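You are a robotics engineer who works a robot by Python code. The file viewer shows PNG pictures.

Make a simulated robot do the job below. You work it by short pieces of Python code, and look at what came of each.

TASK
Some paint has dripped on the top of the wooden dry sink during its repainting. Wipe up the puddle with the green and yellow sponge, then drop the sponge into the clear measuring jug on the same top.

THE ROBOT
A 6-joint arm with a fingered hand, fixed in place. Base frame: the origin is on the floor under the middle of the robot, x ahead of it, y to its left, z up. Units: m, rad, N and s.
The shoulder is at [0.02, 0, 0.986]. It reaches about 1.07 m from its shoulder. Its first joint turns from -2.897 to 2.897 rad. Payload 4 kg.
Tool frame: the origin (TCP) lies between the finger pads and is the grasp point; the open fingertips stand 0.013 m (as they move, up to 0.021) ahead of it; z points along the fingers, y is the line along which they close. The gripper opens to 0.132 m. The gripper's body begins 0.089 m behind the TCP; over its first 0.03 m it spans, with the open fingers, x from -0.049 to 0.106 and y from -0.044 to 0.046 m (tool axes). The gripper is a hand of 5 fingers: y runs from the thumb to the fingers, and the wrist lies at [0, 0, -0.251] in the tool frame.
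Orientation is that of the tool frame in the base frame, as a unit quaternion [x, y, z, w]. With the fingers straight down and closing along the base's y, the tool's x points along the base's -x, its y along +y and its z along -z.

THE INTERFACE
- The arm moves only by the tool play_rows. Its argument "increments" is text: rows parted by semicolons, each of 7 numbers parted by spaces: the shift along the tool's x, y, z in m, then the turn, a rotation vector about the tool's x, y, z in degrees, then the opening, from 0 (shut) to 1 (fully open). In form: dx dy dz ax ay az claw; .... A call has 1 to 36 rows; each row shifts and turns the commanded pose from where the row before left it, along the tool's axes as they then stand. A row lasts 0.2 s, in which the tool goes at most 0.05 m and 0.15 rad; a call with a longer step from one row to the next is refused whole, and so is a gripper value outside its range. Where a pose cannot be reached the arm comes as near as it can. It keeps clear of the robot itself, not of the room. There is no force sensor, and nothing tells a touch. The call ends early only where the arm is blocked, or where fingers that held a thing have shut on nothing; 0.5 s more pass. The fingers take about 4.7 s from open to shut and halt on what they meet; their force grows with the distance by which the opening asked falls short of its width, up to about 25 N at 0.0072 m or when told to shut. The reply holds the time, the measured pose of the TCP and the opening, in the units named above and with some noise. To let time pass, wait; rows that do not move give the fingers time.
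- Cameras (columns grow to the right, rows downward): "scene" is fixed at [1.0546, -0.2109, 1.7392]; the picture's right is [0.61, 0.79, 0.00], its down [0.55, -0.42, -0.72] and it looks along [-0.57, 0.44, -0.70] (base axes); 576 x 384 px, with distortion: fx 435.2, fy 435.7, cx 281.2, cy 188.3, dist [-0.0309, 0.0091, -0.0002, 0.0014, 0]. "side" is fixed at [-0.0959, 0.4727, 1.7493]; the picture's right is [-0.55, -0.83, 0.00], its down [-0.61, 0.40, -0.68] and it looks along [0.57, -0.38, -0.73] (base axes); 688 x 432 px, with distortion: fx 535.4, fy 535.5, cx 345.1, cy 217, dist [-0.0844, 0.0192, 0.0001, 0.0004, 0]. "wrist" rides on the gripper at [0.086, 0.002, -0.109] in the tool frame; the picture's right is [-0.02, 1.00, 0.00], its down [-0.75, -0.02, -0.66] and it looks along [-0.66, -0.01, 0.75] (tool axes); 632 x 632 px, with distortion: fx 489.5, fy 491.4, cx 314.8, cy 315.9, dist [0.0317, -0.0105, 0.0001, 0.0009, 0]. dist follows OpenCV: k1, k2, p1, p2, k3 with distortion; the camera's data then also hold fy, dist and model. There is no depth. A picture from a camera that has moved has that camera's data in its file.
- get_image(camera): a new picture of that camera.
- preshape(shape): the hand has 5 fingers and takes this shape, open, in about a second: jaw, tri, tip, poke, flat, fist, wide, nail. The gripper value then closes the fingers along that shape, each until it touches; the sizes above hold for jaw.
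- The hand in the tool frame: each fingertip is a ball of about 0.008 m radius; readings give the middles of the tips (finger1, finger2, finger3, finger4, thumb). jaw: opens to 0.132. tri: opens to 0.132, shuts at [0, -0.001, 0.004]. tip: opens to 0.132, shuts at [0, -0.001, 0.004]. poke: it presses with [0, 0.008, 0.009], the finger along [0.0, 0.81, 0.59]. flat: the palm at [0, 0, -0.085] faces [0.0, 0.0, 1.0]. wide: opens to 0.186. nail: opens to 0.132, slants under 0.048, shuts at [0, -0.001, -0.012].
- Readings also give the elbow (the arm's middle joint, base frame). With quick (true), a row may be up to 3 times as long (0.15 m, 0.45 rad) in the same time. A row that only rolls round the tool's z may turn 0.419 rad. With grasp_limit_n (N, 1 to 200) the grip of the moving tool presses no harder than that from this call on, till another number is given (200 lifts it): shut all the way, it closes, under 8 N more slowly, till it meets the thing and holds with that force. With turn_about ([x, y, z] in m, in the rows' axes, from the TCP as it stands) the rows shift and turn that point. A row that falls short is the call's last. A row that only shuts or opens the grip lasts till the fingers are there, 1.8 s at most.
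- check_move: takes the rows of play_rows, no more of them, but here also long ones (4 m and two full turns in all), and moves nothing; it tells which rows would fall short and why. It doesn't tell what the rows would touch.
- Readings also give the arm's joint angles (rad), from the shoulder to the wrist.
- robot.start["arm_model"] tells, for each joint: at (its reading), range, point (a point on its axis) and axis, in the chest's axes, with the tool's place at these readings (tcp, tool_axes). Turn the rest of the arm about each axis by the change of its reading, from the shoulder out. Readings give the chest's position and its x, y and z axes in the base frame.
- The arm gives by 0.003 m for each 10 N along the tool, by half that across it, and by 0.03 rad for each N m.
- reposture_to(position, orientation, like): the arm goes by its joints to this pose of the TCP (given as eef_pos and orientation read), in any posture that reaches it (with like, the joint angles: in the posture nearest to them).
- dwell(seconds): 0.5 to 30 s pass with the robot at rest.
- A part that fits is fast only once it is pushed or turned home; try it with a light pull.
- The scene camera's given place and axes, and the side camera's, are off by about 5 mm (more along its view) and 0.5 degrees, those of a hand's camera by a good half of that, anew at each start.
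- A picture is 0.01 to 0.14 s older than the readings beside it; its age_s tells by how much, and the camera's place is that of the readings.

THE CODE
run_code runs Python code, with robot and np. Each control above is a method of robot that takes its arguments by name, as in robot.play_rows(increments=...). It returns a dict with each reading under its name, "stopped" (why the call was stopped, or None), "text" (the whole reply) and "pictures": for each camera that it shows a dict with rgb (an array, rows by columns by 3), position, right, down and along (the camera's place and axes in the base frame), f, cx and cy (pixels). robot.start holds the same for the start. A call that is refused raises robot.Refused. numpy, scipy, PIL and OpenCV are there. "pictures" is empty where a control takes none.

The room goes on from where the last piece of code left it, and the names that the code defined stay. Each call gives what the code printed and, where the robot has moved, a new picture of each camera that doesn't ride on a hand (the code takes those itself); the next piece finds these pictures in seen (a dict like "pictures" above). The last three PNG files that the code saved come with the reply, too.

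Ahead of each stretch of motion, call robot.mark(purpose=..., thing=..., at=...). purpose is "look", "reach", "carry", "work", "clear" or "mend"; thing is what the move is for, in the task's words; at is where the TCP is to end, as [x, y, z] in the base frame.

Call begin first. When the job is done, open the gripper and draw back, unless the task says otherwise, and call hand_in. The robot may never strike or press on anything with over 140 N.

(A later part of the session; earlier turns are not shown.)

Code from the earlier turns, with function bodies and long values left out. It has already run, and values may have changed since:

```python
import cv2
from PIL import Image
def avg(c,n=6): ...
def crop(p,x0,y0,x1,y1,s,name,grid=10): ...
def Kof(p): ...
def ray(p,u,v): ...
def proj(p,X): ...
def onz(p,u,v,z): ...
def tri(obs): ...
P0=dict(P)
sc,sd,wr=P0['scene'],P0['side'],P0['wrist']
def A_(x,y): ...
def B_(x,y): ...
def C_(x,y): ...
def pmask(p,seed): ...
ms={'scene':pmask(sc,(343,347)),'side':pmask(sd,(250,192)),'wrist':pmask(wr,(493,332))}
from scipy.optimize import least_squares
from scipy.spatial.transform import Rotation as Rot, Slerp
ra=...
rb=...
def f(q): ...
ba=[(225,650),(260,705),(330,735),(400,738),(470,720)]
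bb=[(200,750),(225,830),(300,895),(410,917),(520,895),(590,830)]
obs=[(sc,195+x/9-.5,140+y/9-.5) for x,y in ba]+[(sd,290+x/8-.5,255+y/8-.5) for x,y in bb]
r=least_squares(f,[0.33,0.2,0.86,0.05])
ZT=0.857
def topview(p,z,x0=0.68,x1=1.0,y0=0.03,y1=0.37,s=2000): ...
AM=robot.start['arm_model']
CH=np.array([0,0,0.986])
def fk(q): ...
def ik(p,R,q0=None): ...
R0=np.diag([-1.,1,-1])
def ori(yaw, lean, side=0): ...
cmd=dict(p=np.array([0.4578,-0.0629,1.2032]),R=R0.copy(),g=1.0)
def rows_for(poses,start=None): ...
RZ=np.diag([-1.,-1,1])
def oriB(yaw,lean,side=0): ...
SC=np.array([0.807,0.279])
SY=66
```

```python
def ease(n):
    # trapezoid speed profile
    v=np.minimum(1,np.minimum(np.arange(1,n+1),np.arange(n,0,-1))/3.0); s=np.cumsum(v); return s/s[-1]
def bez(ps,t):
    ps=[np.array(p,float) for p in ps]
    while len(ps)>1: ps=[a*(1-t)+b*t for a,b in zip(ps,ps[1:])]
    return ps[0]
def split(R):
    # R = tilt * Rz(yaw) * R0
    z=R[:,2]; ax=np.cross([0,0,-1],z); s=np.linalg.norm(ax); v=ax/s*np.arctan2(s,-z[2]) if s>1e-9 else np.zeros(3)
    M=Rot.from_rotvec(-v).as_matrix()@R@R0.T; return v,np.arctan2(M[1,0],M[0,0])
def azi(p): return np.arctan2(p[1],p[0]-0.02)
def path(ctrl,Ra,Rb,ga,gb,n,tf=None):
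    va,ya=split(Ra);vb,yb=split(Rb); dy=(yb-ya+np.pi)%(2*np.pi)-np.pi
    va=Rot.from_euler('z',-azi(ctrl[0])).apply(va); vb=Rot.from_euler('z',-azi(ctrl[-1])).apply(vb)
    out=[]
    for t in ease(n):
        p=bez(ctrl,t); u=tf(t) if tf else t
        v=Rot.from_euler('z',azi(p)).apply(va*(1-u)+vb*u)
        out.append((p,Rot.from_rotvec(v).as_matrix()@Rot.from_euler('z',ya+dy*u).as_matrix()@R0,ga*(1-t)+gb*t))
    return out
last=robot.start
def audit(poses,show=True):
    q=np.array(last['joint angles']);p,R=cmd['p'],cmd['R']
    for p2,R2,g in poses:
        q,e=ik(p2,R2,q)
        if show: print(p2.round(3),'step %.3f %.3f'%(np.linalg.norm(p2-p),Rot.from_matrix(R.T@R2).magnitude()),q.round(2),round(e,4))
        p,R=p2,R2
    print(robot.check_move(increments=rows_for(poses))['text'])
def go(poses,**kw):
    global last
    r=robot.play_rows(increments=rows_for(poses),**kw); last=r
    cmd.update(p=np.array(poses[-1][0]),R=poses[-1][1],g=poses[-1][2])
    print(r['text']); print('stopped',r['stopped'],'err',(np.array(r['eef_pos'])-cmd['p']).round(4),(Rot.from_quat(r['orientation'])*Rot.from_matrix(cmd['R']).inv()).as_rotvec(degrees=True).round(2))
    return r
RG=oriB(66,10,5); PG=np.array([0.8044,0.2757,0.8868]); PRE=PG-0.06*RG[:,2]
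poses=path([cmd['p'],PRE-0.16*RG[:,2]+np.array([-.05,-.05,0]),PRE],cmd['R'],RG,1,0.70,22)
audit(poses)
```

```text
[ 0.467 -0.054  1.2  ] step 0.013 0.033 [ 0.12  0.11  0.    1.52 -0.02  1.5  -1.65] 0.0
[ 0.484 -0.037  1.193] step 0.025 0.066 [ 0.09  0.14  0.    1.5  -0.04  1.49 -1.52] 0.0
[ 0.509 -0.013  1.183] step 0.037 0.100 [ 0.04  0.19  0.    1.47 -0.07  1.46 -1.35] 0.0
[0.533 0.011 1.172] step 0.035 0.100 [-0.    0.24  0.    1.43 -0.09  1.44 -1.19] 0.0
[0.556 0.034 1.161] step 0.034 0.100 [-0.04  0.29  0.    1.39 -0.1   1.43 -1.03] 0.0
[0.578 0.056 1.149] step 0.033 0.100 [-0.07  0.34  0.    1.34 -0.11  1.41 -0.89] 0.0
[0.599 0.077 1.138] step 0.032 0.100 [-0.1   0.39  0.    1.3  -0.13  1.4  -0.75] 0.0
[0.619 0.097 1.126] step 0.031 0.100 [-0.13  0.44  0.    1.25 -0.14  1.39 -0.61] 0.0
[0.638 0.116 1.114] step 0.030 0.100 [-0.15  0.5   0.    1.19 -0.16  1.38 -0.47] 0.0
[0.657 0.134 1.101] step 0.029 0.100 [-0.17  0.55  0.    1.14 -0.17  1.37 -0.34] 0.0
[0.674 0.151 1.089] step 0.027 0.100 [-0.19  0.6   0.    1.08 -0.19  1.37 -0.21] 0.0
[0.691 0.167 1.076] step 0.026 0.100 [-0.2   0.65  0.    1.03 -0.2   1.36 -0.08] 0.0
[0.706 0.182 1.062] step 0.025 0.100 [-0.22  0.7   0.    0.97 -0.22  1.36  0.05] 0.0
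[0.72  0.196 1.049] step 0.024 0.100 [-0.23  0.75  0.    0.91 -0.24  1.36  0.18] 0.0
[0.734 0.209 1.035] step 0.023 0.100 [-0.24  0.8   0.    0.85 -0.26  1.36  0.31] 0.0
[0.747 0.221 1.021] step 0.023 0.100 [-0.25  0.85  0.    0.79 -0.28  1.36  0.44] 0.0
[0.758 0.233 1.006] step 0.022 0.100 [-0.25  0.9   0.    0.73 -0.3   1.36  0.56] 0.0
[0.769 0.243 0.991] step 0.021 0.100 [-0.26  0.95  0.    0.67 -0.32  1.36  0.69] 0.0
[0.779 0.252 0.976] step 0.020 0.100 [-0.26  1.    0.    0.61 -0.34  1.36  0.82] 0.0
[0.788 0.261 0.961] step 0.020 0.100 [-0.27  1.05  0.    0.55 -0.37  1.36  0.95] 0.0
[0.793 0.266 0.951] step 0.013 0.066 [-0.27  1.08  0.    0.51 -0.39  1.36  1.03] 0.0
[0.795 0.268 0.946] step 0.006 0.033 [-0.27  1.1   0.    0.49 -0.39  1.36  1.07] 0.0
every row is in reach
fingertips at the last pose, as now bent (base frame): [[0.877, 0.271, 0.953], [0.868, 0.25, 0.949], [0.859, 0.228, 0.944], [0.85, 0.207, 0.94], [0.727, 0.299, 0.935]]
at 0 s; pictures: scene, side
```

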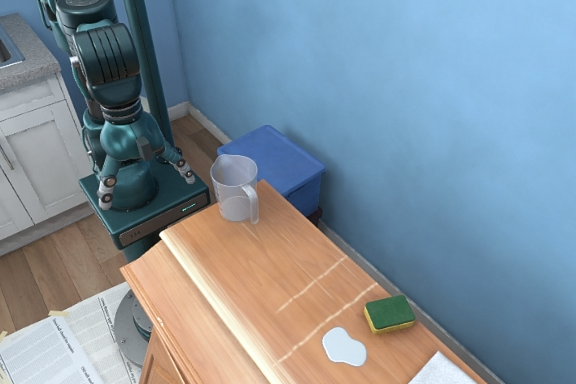

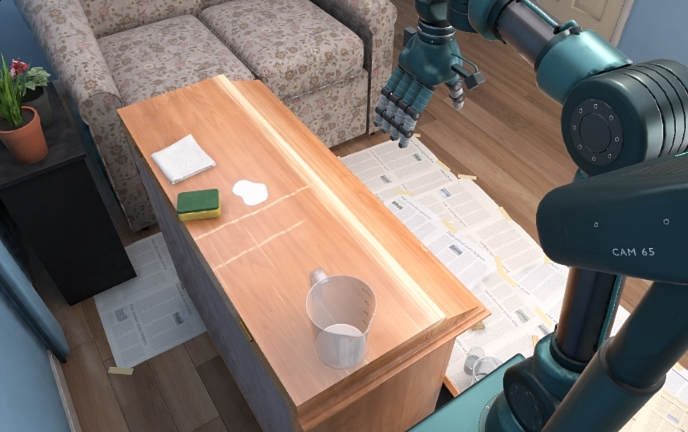

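```python
robot.mark(purpose="reach",thing="green and yellow sponge",at=PG.tolist())
r=go(poses)
P1={c:avg(c) for c in ['scene','side','wrist']}
Image.fromarray(P1['wrist']['rgb']).resize((1264,1264),Image.LANCZOS).save('wrist.png')
```

```text
time_s: 4.9
eef_pos: [0.7948, 0.2677, 0.9447]
orientation: [0.833, 0.545, 0.098, -0.012]
grip_width: 0.0916
shape: jaw
fingertips: [[0.0346, 0.0525, 0.0049], [0.0114, 0.0537, 0.0044], [-0.0115, 0.0527, 0.0049], [-0.0348, 0.0532, 0.0041], [-0.0003, -0.0532, 0.0037]]
joint angles: [-0.265, 1.107, 0.0, 0.469, -0.431, 1.37, 1.107]
elbow: [0.4318, 0.1096, 1.1507]
joints allow a turn about the tool's z of: [1.92, -4.189]
chest position: [-0.0001, -0.0006, 0.9863]
chest axes: [[1.0, 0.0, 0.0], [0.0, 1.0, 0.0], [0.0, 0.0, 1.0]]
stopped None err [-0.0007 -0.0006 -0.001 ] [ 0.18 -0.06 -0.04]
at 5 s; pictures: scene, side, wrist.png
```

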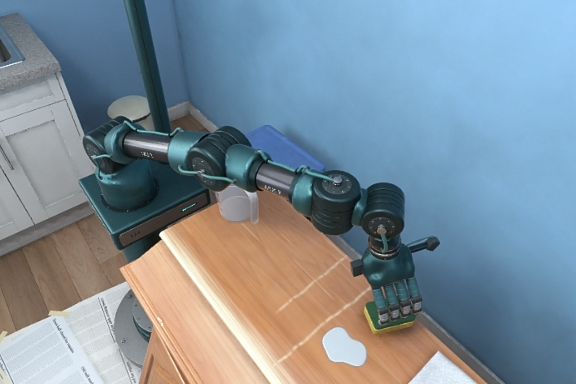

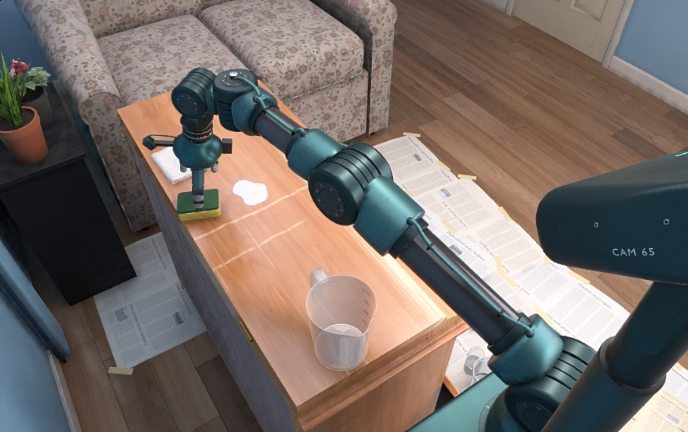

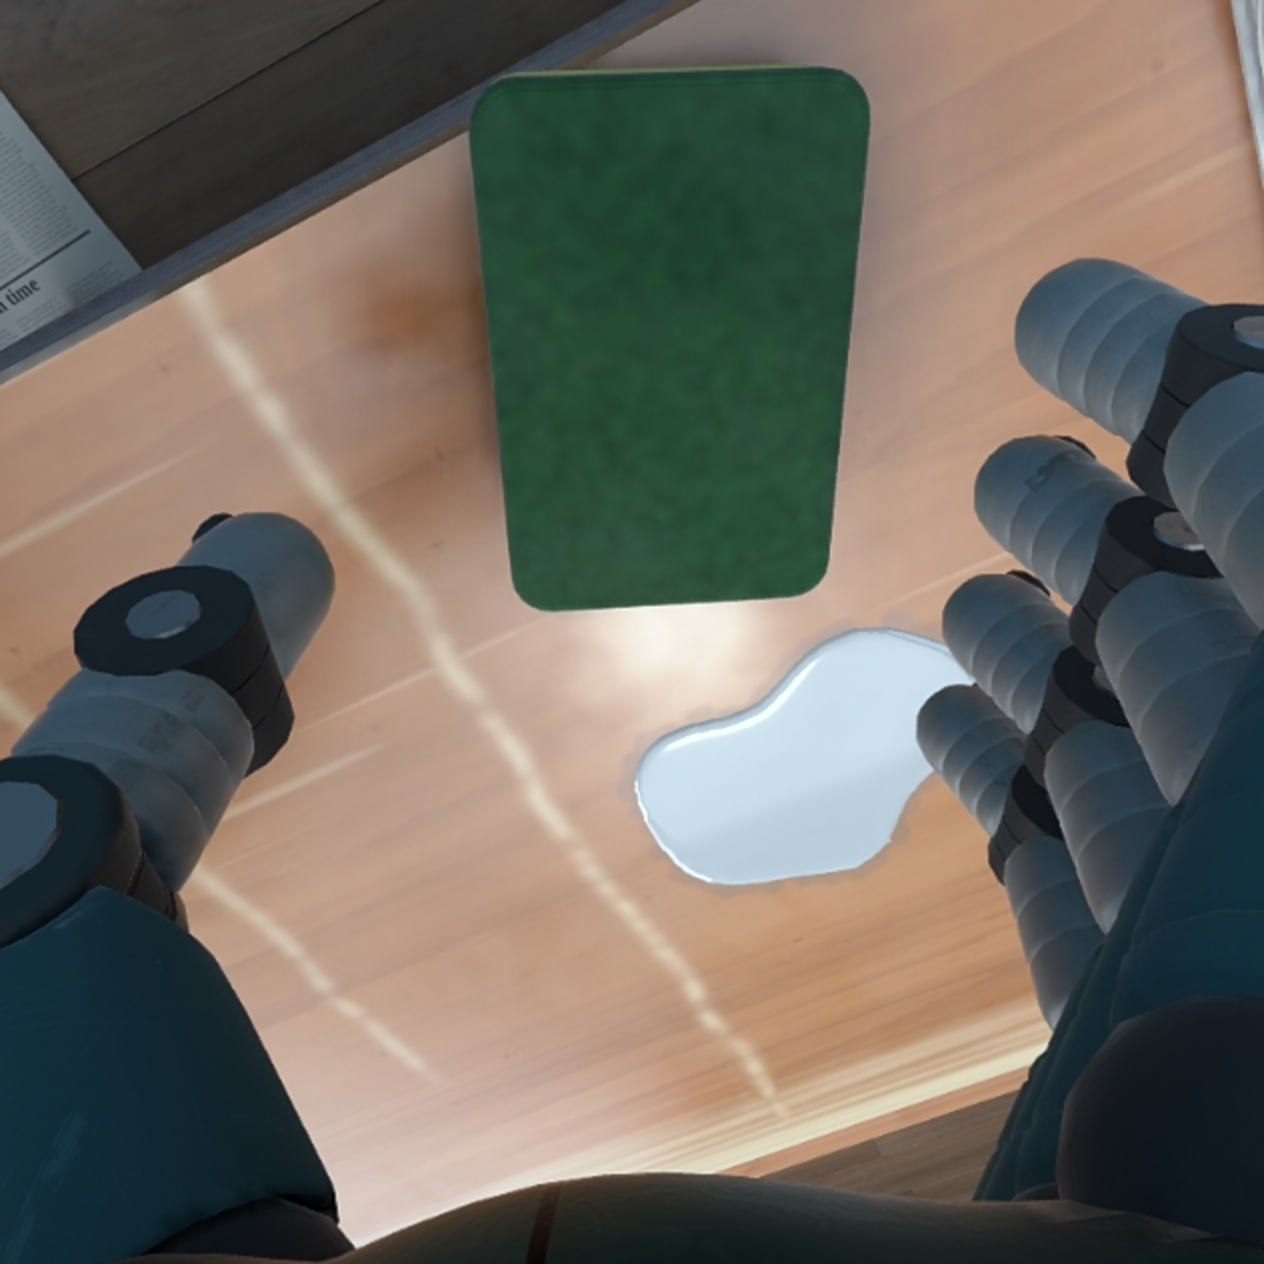

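```python
w1=P1['wrist']
def W_(x,y,p=None): return (p or w1,x/2-.25-.25,y/2-.25-.25)
cor={'near,-y':((453,231),(587,616),(515,612)),'near,+y':((727,168),(291,644),(465,78)),'far,+y':((815,340),(302,510),(874,70)),'far,-y':((530,412),(582,480),(827,595))}
for n,(a,b,c) in cor.items():
    print(n,tri([A_(*a),B_(*b),W_(*c)]),onz(*W_(*c),0.889).round(4))
print('notch',tri([C_(427,260),W_(765,700)]),tri([A_(363,480),B_(745,535),C_(427,260),W_(765,700)]))
print('scratch end',tri([A_(541,92),B_(415,835),W_(192,285)]))
Image.fromarray(np.hstack([topview(p,ZT+.001) for p in (sc,w1,wr)])).save('a.png')
Image.fromarray(np.hstack([topview(p,0.889) for p in (sc,w1,sd)])).save('b.png')
crop(P1['side'],160,150,260,235,9,'c.png')
```

```text
near,-y (array([0.7609255 , 0.24746284, 0.88911783]), [0.0021, 0.002, 0.0032]) [0.7634 0.2453 0.889 ]
near,+y (array([0.7995036 , 0.33325445, 0.89083178]), [0.0024, 0.0015, 0.0028]) [0.8019 0.3319 0.889 ]
far,+y (array([0.85677092, 0.30737369, 0.89190065]), [0.0019, 0.0023, 0.0034]) [0.8606 0.3053 0.889 ]
far,-y (array([0.81969355, 0.22205051, 0.89040786]), [0.0023, 0.0029, 0.0037]) [0.8229 0.2186 0.889 ]
notch (array([0.79794486, 0.17896261, 0.85849397]), [0.0021, 0.0021]) (array([0.79585162, 0.17950127, 0.85944219]), [0.0026, 0.0014, 0.0008, 0.0039])
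scratch end (array([0.73124201, 0.32587783, 0.85840362]), [0.0027, 0.0014, 0.0032])
at 5 s; pictures: c.png
```

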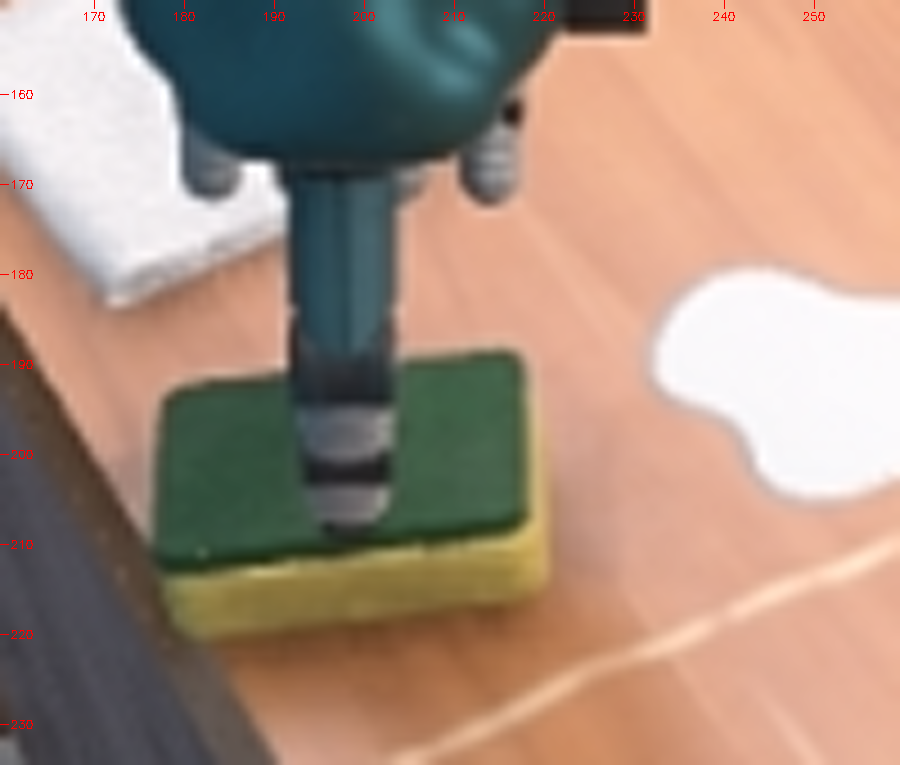

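View /workdir/runs/start0/a.png

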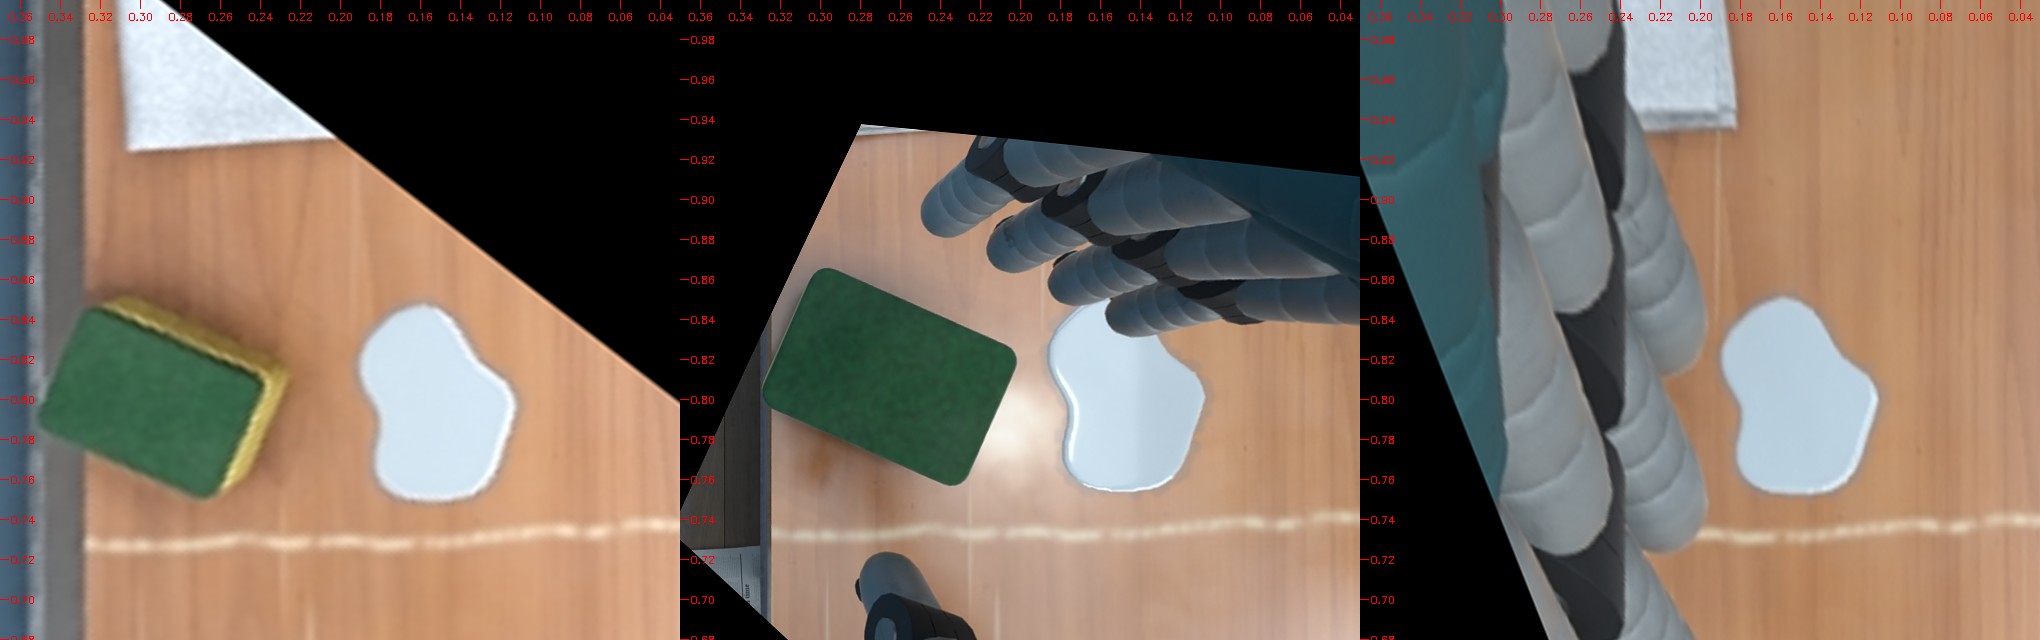

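View /workdir/runs/start0/b.png

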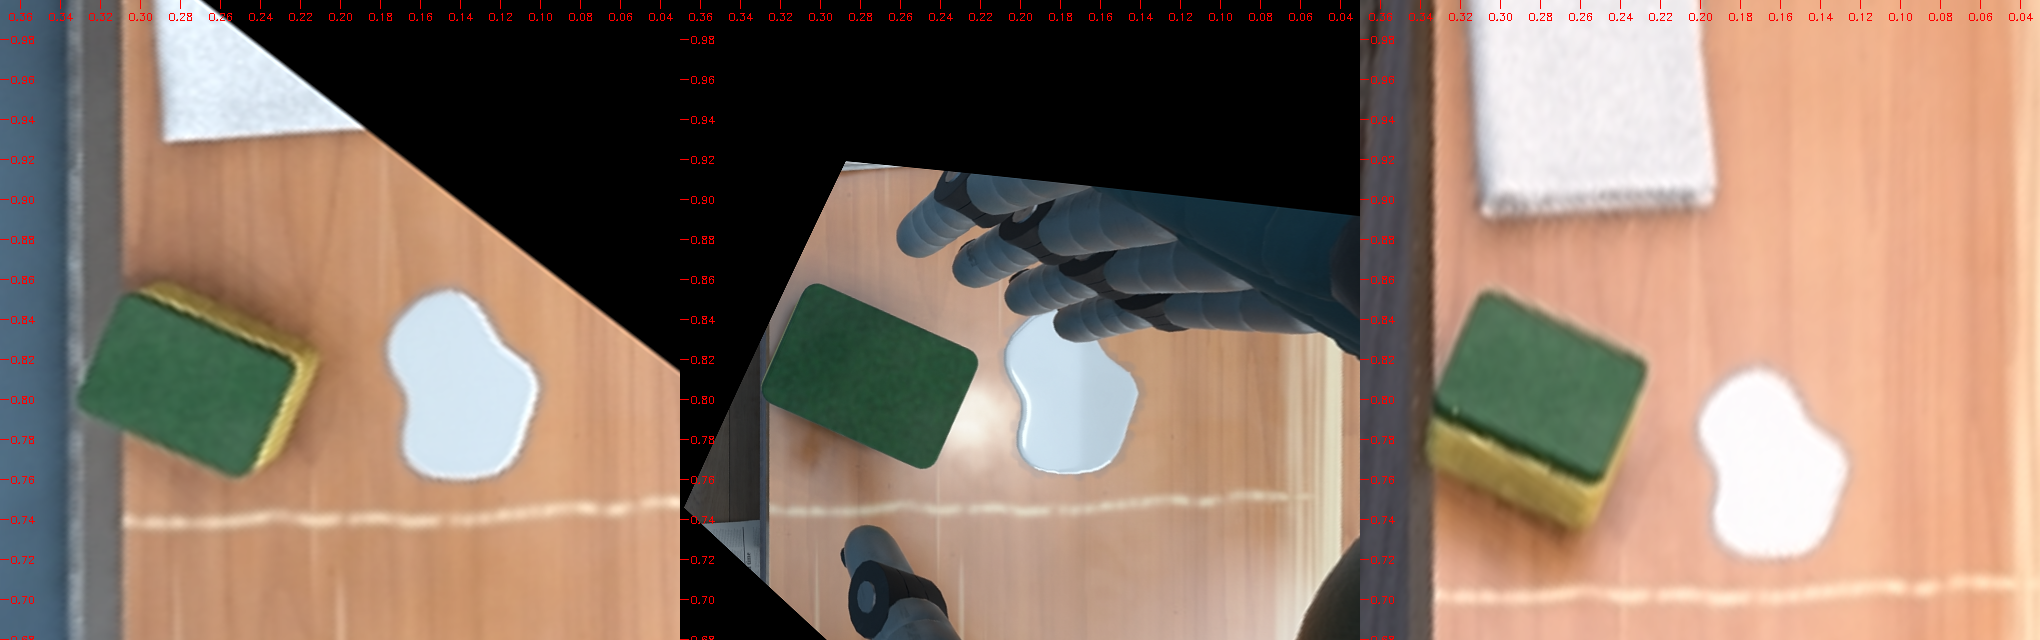

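```python
def meas(n=10):
    rs=[robot.get_image(camera='wrist') for i in range(n)]
    return rs
rs=meas(1); print(rs[0].keys()); print(rs[0]['text'])
def pose_of(r): return np.array(r['eef_pos']),Rot.from_quat(r['orientation']).as_matrix()
pt,Rt=pose_of(last)
tips=np.array([[0.035,0.0532,0.0047],[0.0117,0.0532,0.0047],[-0.0117,0.0532,0.0047],[-0.035,0.0532,0.0047],[0,-0.0545,0.003]])@Rt.T+pt
def over(p,pts,rad,box,s,name):
    x0,y0,x1,y1=box
    im=np.ascontiguousarray(cv2.resize(p['rgb'][y0:y1,x0:x1],None,fx=s,fy=s,interpolation=cv2.INTER_CUBIC))
    for X,r_ in zip(pts,rad):
        d=X-p['position'];d/=np.linalg.norm(d);a=np.cross(d,[0,0,1]);a/=np.linalg.norm(a);b=np.cross(d,a)
        th=np.linspace(0,2*np.pi,40); uv=proj(p,X+r_*(np.outer(np.cos(th),a)+np.outer(np.sin(th),b)))
        cv2.polylines(im,[((uv-[x0,y0]+.5)*s).astype(np.int32)],True,(255,0,0),1)
    Image.fromarray(im).save(name)
rad=[.008]*4+[.0095]
over(P1['side'],tips,rad,(160,150,260,235),9,'o1.png')
over(P1['scene'],tips,rad,(350,270,440,345),10,'o2.png')
over(w1,tips,rad,(0,0,632,632),2,'o3.png')
```

```text
dict_keys(['stopped', 'text', 'taken', 'pictures'])
taken
at 5 s; pictures: o1.png, o2.png, o3.png
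```

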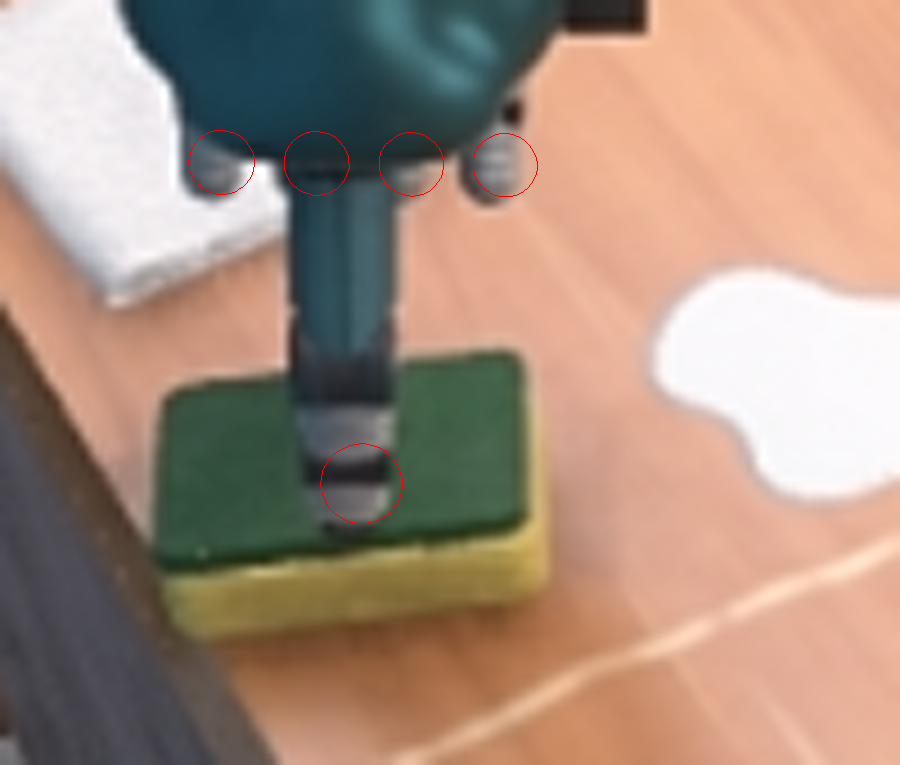

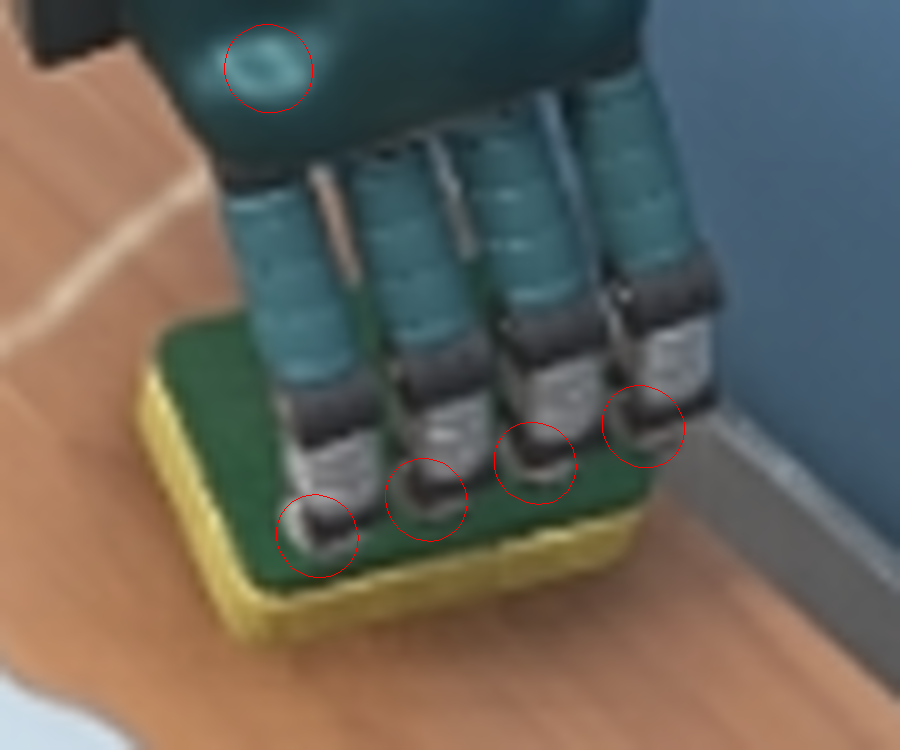

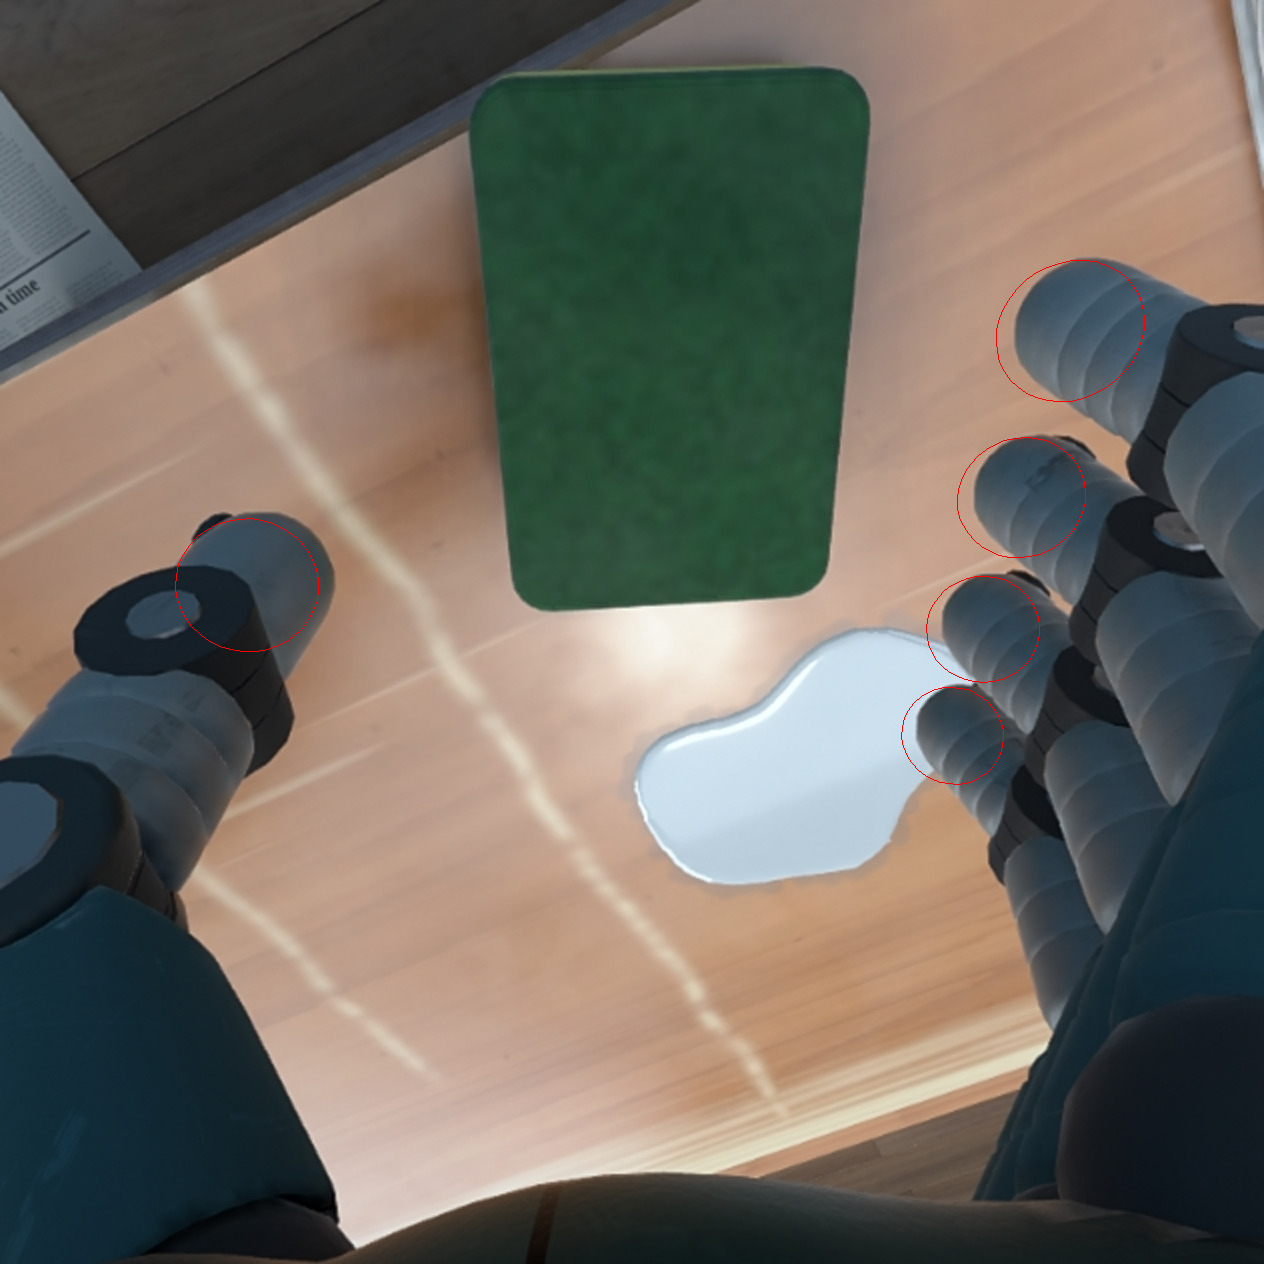

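```python
SC=np.array([0.809,0.276]); L=np.array([np.cos(np.radians(66)),np.sin(np.radians(66)),0])
PG=np.r_[SC,ZT+0.018]-0.002*L-0.0047*RG[:,2]+np.array([.0005,.0005,.0007])
robot.mark(purpose="reach",thing="green and yellow sponge",at=PG.tolist())
poses=path([cmd['p'],PG],RG,RG,0.70,0.63,6)+[(PG,RG,0.0)]
r=go(poses,grasp_limit_n=20)
P2={c:avg(c) for c in ['scene','side','wrist']}
Image.fromarray(P2['wrist']['rgb']).resize((1264,1264),Image.LANCZOS).save('wrist.png')
crop(P2['side'],160,160,260,245,9,'o1.png');crop(P2['scene'],345,275,435,350,10,'o2.png')
```

```text
time_s: 11.2
eef_pos: [0.8095, 0.2745, 0.8797]
orientation: [0.832, 0.546, 0.096, -0.014]
grip_width: 0.0262
shape: jaw
fingertips: [[0.0356, 0.0, 0.0036], [0.0118, 0.0011, 0.0051], [-0.0122, 0.001, 0.0049], [-0.0353, 0.0005, 0.0039], [0.0, -0.0414, 0.0027]]
joint angles: [-0.283, 1.162, 0.0, 0.529, -0.278, 1.264, 0.963]
elbow: [0.4358, 0.1207, 1.1266]
joints allow a turn about the tool's z of: [2.094, -3.84]
chest position: [-0.0001, -0.0006, 0.9863]
chest axes: [[1.0, 0.0, 0.0], [0.0, 1.0, 0.0], [0.0, 0.0, 1.0]]
stopped None err [ 0.0015  0.0004 -0.0006] [0.24 0.25 0.15]
at 11 s; pictures: scene, side, wrist.png, o1.png, o2.png
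```

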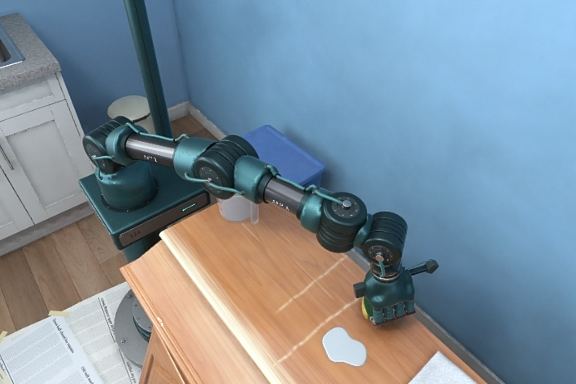

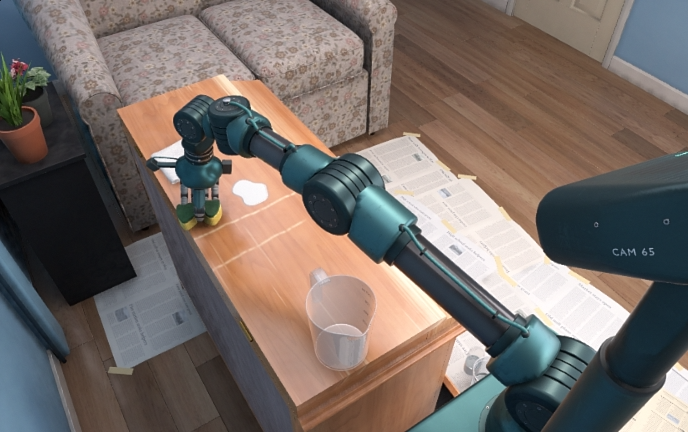

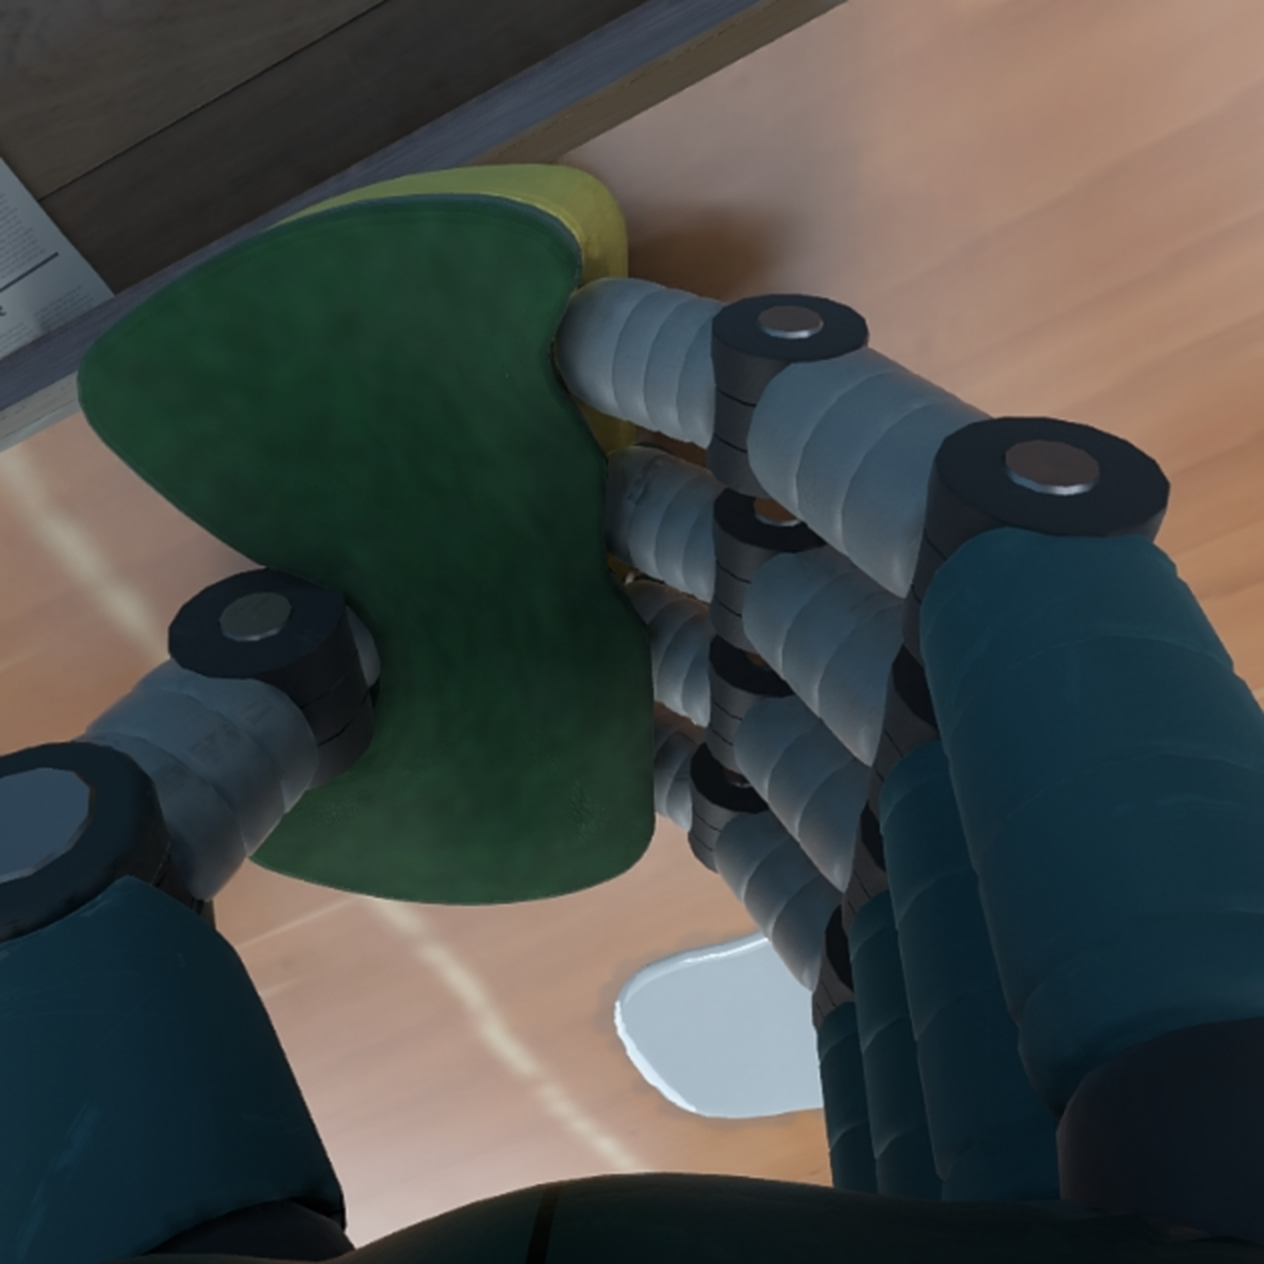

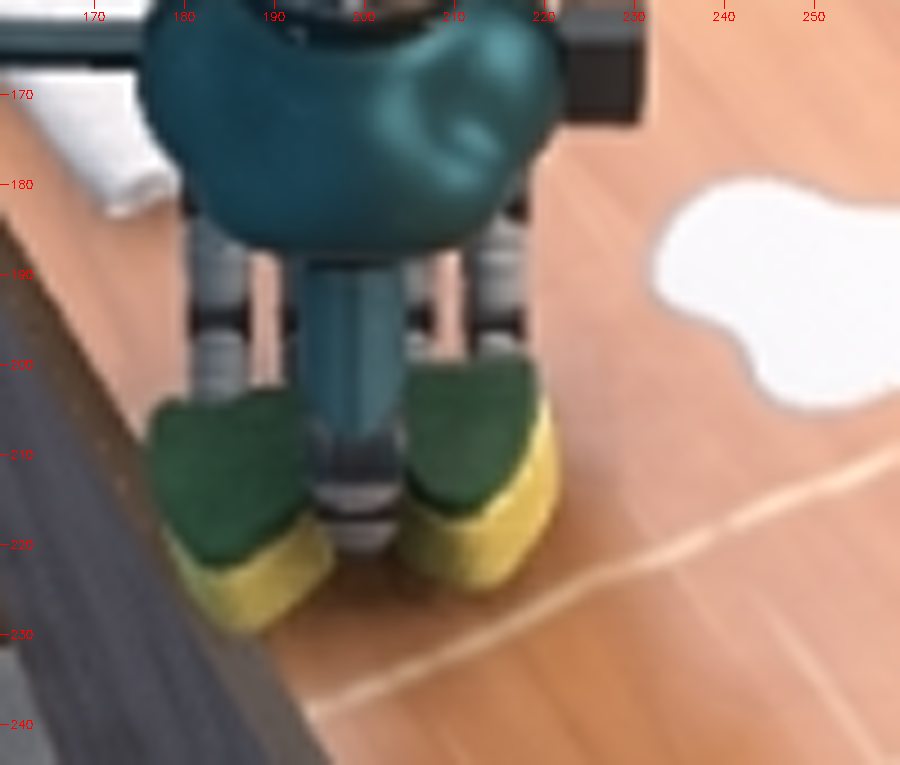

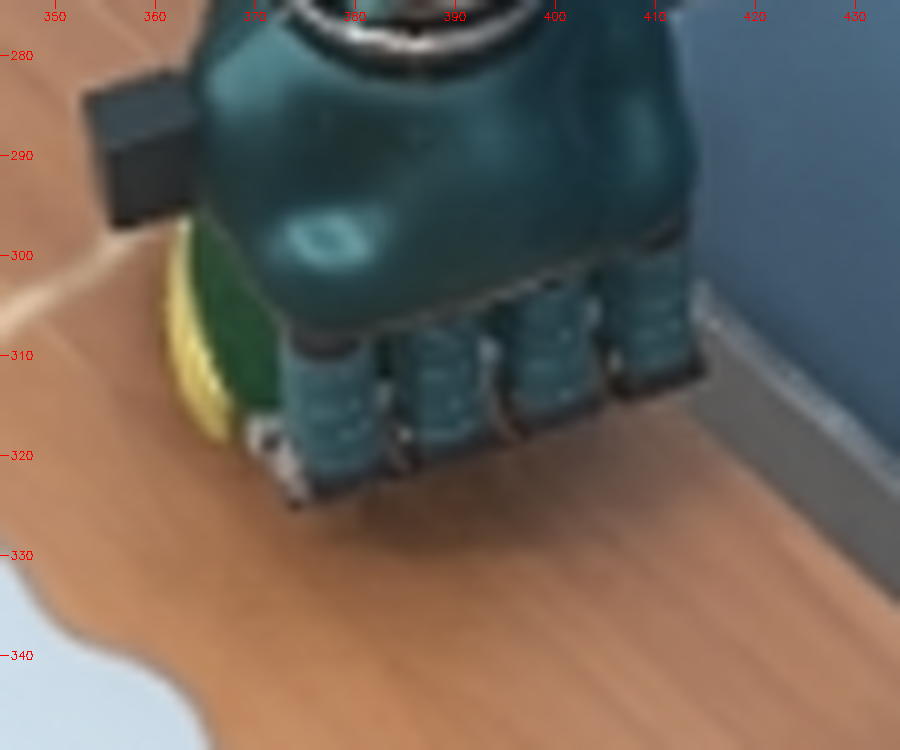

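```python
RW=oriB(22,10,5)
PA=np.array([0.806,0.226,0.896])
poses=path([cmd['p'],cmd['p']+np.array([-.004,-.004,0.035]),PA+np.array([0,0.015,0.015]),PA],RG,RW,0.20,0.335,11)
audit(poses)
robot.mark(purpose="carry",thing="green and yellow sponge",at=PA.tolist())
r=go(poses)
def look():
    Q={c:avg(c) for c in ['scene','side','wrist']}
    Image.fromarray(Q['wrist']['rgb']).resize((1264,1264),Image.LANCZOS).save('wrist.png')
    crop(Q['side'],165,130,325,250,7,'o1.png');crop(Q['scene'],280,264,440,384,7,'o2.png')
    return Q
P3=look()
```

```text
[0.808 0.274 0.884] step 0.004 0.028 [-0.29  1.14  0.    0.56 -0.23  1.25  0.95] 0.0
[0.807 0.272 0.891] step 0.007 0.057 [-0.3   1.13  0.    0.56 -0.2   1.26  0.98] 0.0
[0.806 0.268 0.898] step 0.008 0.085 [-0.3   1.12  0.    0.58 -0.14  1.26  1.02] 0.0
[0.806 0.263 0.903] step 0.007 0.085 [-0.31  1.1   0.    0.6  -0.08  1.26  1.06] 0.0
[0.806 0.257 0.906] step 0.007 0.085 [-0.31  1.09  0.    0.62 -0.03  1.25  1.09] 0.0
[0.806 0.251 0.907] step 0.006 0.085 [-0.31  1.08  0.    0.64  0.03  1.24  1.13] 0.0
[0.806 0.244 0.906] step 0.007 0.085 [-0.32  1.07  0.    0.66  0.08  1.23  1.17] 0.0
[0.806 0.238 0.904] step 0.007 0.085 [-0.32  1.06  0.    0.68  0.12  1.22  1.21] 0.0
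[0.806 0.231 0.901] step 0.007 0.085 [-0.32  1.06  0.    0.7   0.16  1.2   1.26] 0.0
[0.806 0.228 0.898] step 0.005 0.057 [-0.32  1.06  0.    0.71  0.19  1.19  1.29] 0.0
[0.806 0.226 0.896] step 0.002 0.028 [-0.32  1.06  0.    0.72  0.2   1.18  1.31] 0.0
every row is in reach
fingertips at the last pose, as now bent (base frame): [[0.838, 0.241, 0.898], [0.818, 0.23, 0.892], [0.796, 0.221, 0.888], [0.775, 0.214, 0.885], [0.791, 0.264, 0.89]]
time_s: 14.2
eef_pos: [0.8051, 0.2254, 0.8955]
orientation: [0.976, 0.197, 0.091, 0.025]
grip_width: 0.0447
shape: jaw
fingertips: [[0.0345, 0.0302, 0.0042], [0.0123, 0.03, 0.0049], [-0.0125, 0.0309, 0.0051], [-0.0346, 0.0301, 0.006], [-0.0001, -0.0316, 0.0032]]
joint angles: [-0.323, 1.061, 0.0, 0.709, 0.197, 1.19, 1.306]
elbow: [0.412, 0.1328, 1.1744]
joints allow a turn about the tool's z of: [1.571, -4.189]
chest position: [-0.0001, -0.0006, 0.9863]
chest axes: [[1.0, 0.0, 0.0], [0.0, 1.0, 0.0], [0.0, 0.0, 1.0]]
stopped None err [-0.0009 -0.0006 -0.0005] [0.02 0.34 0.38]
at 14 s; pictures: scene, side, wrist.png, o1.png, o2.png
```

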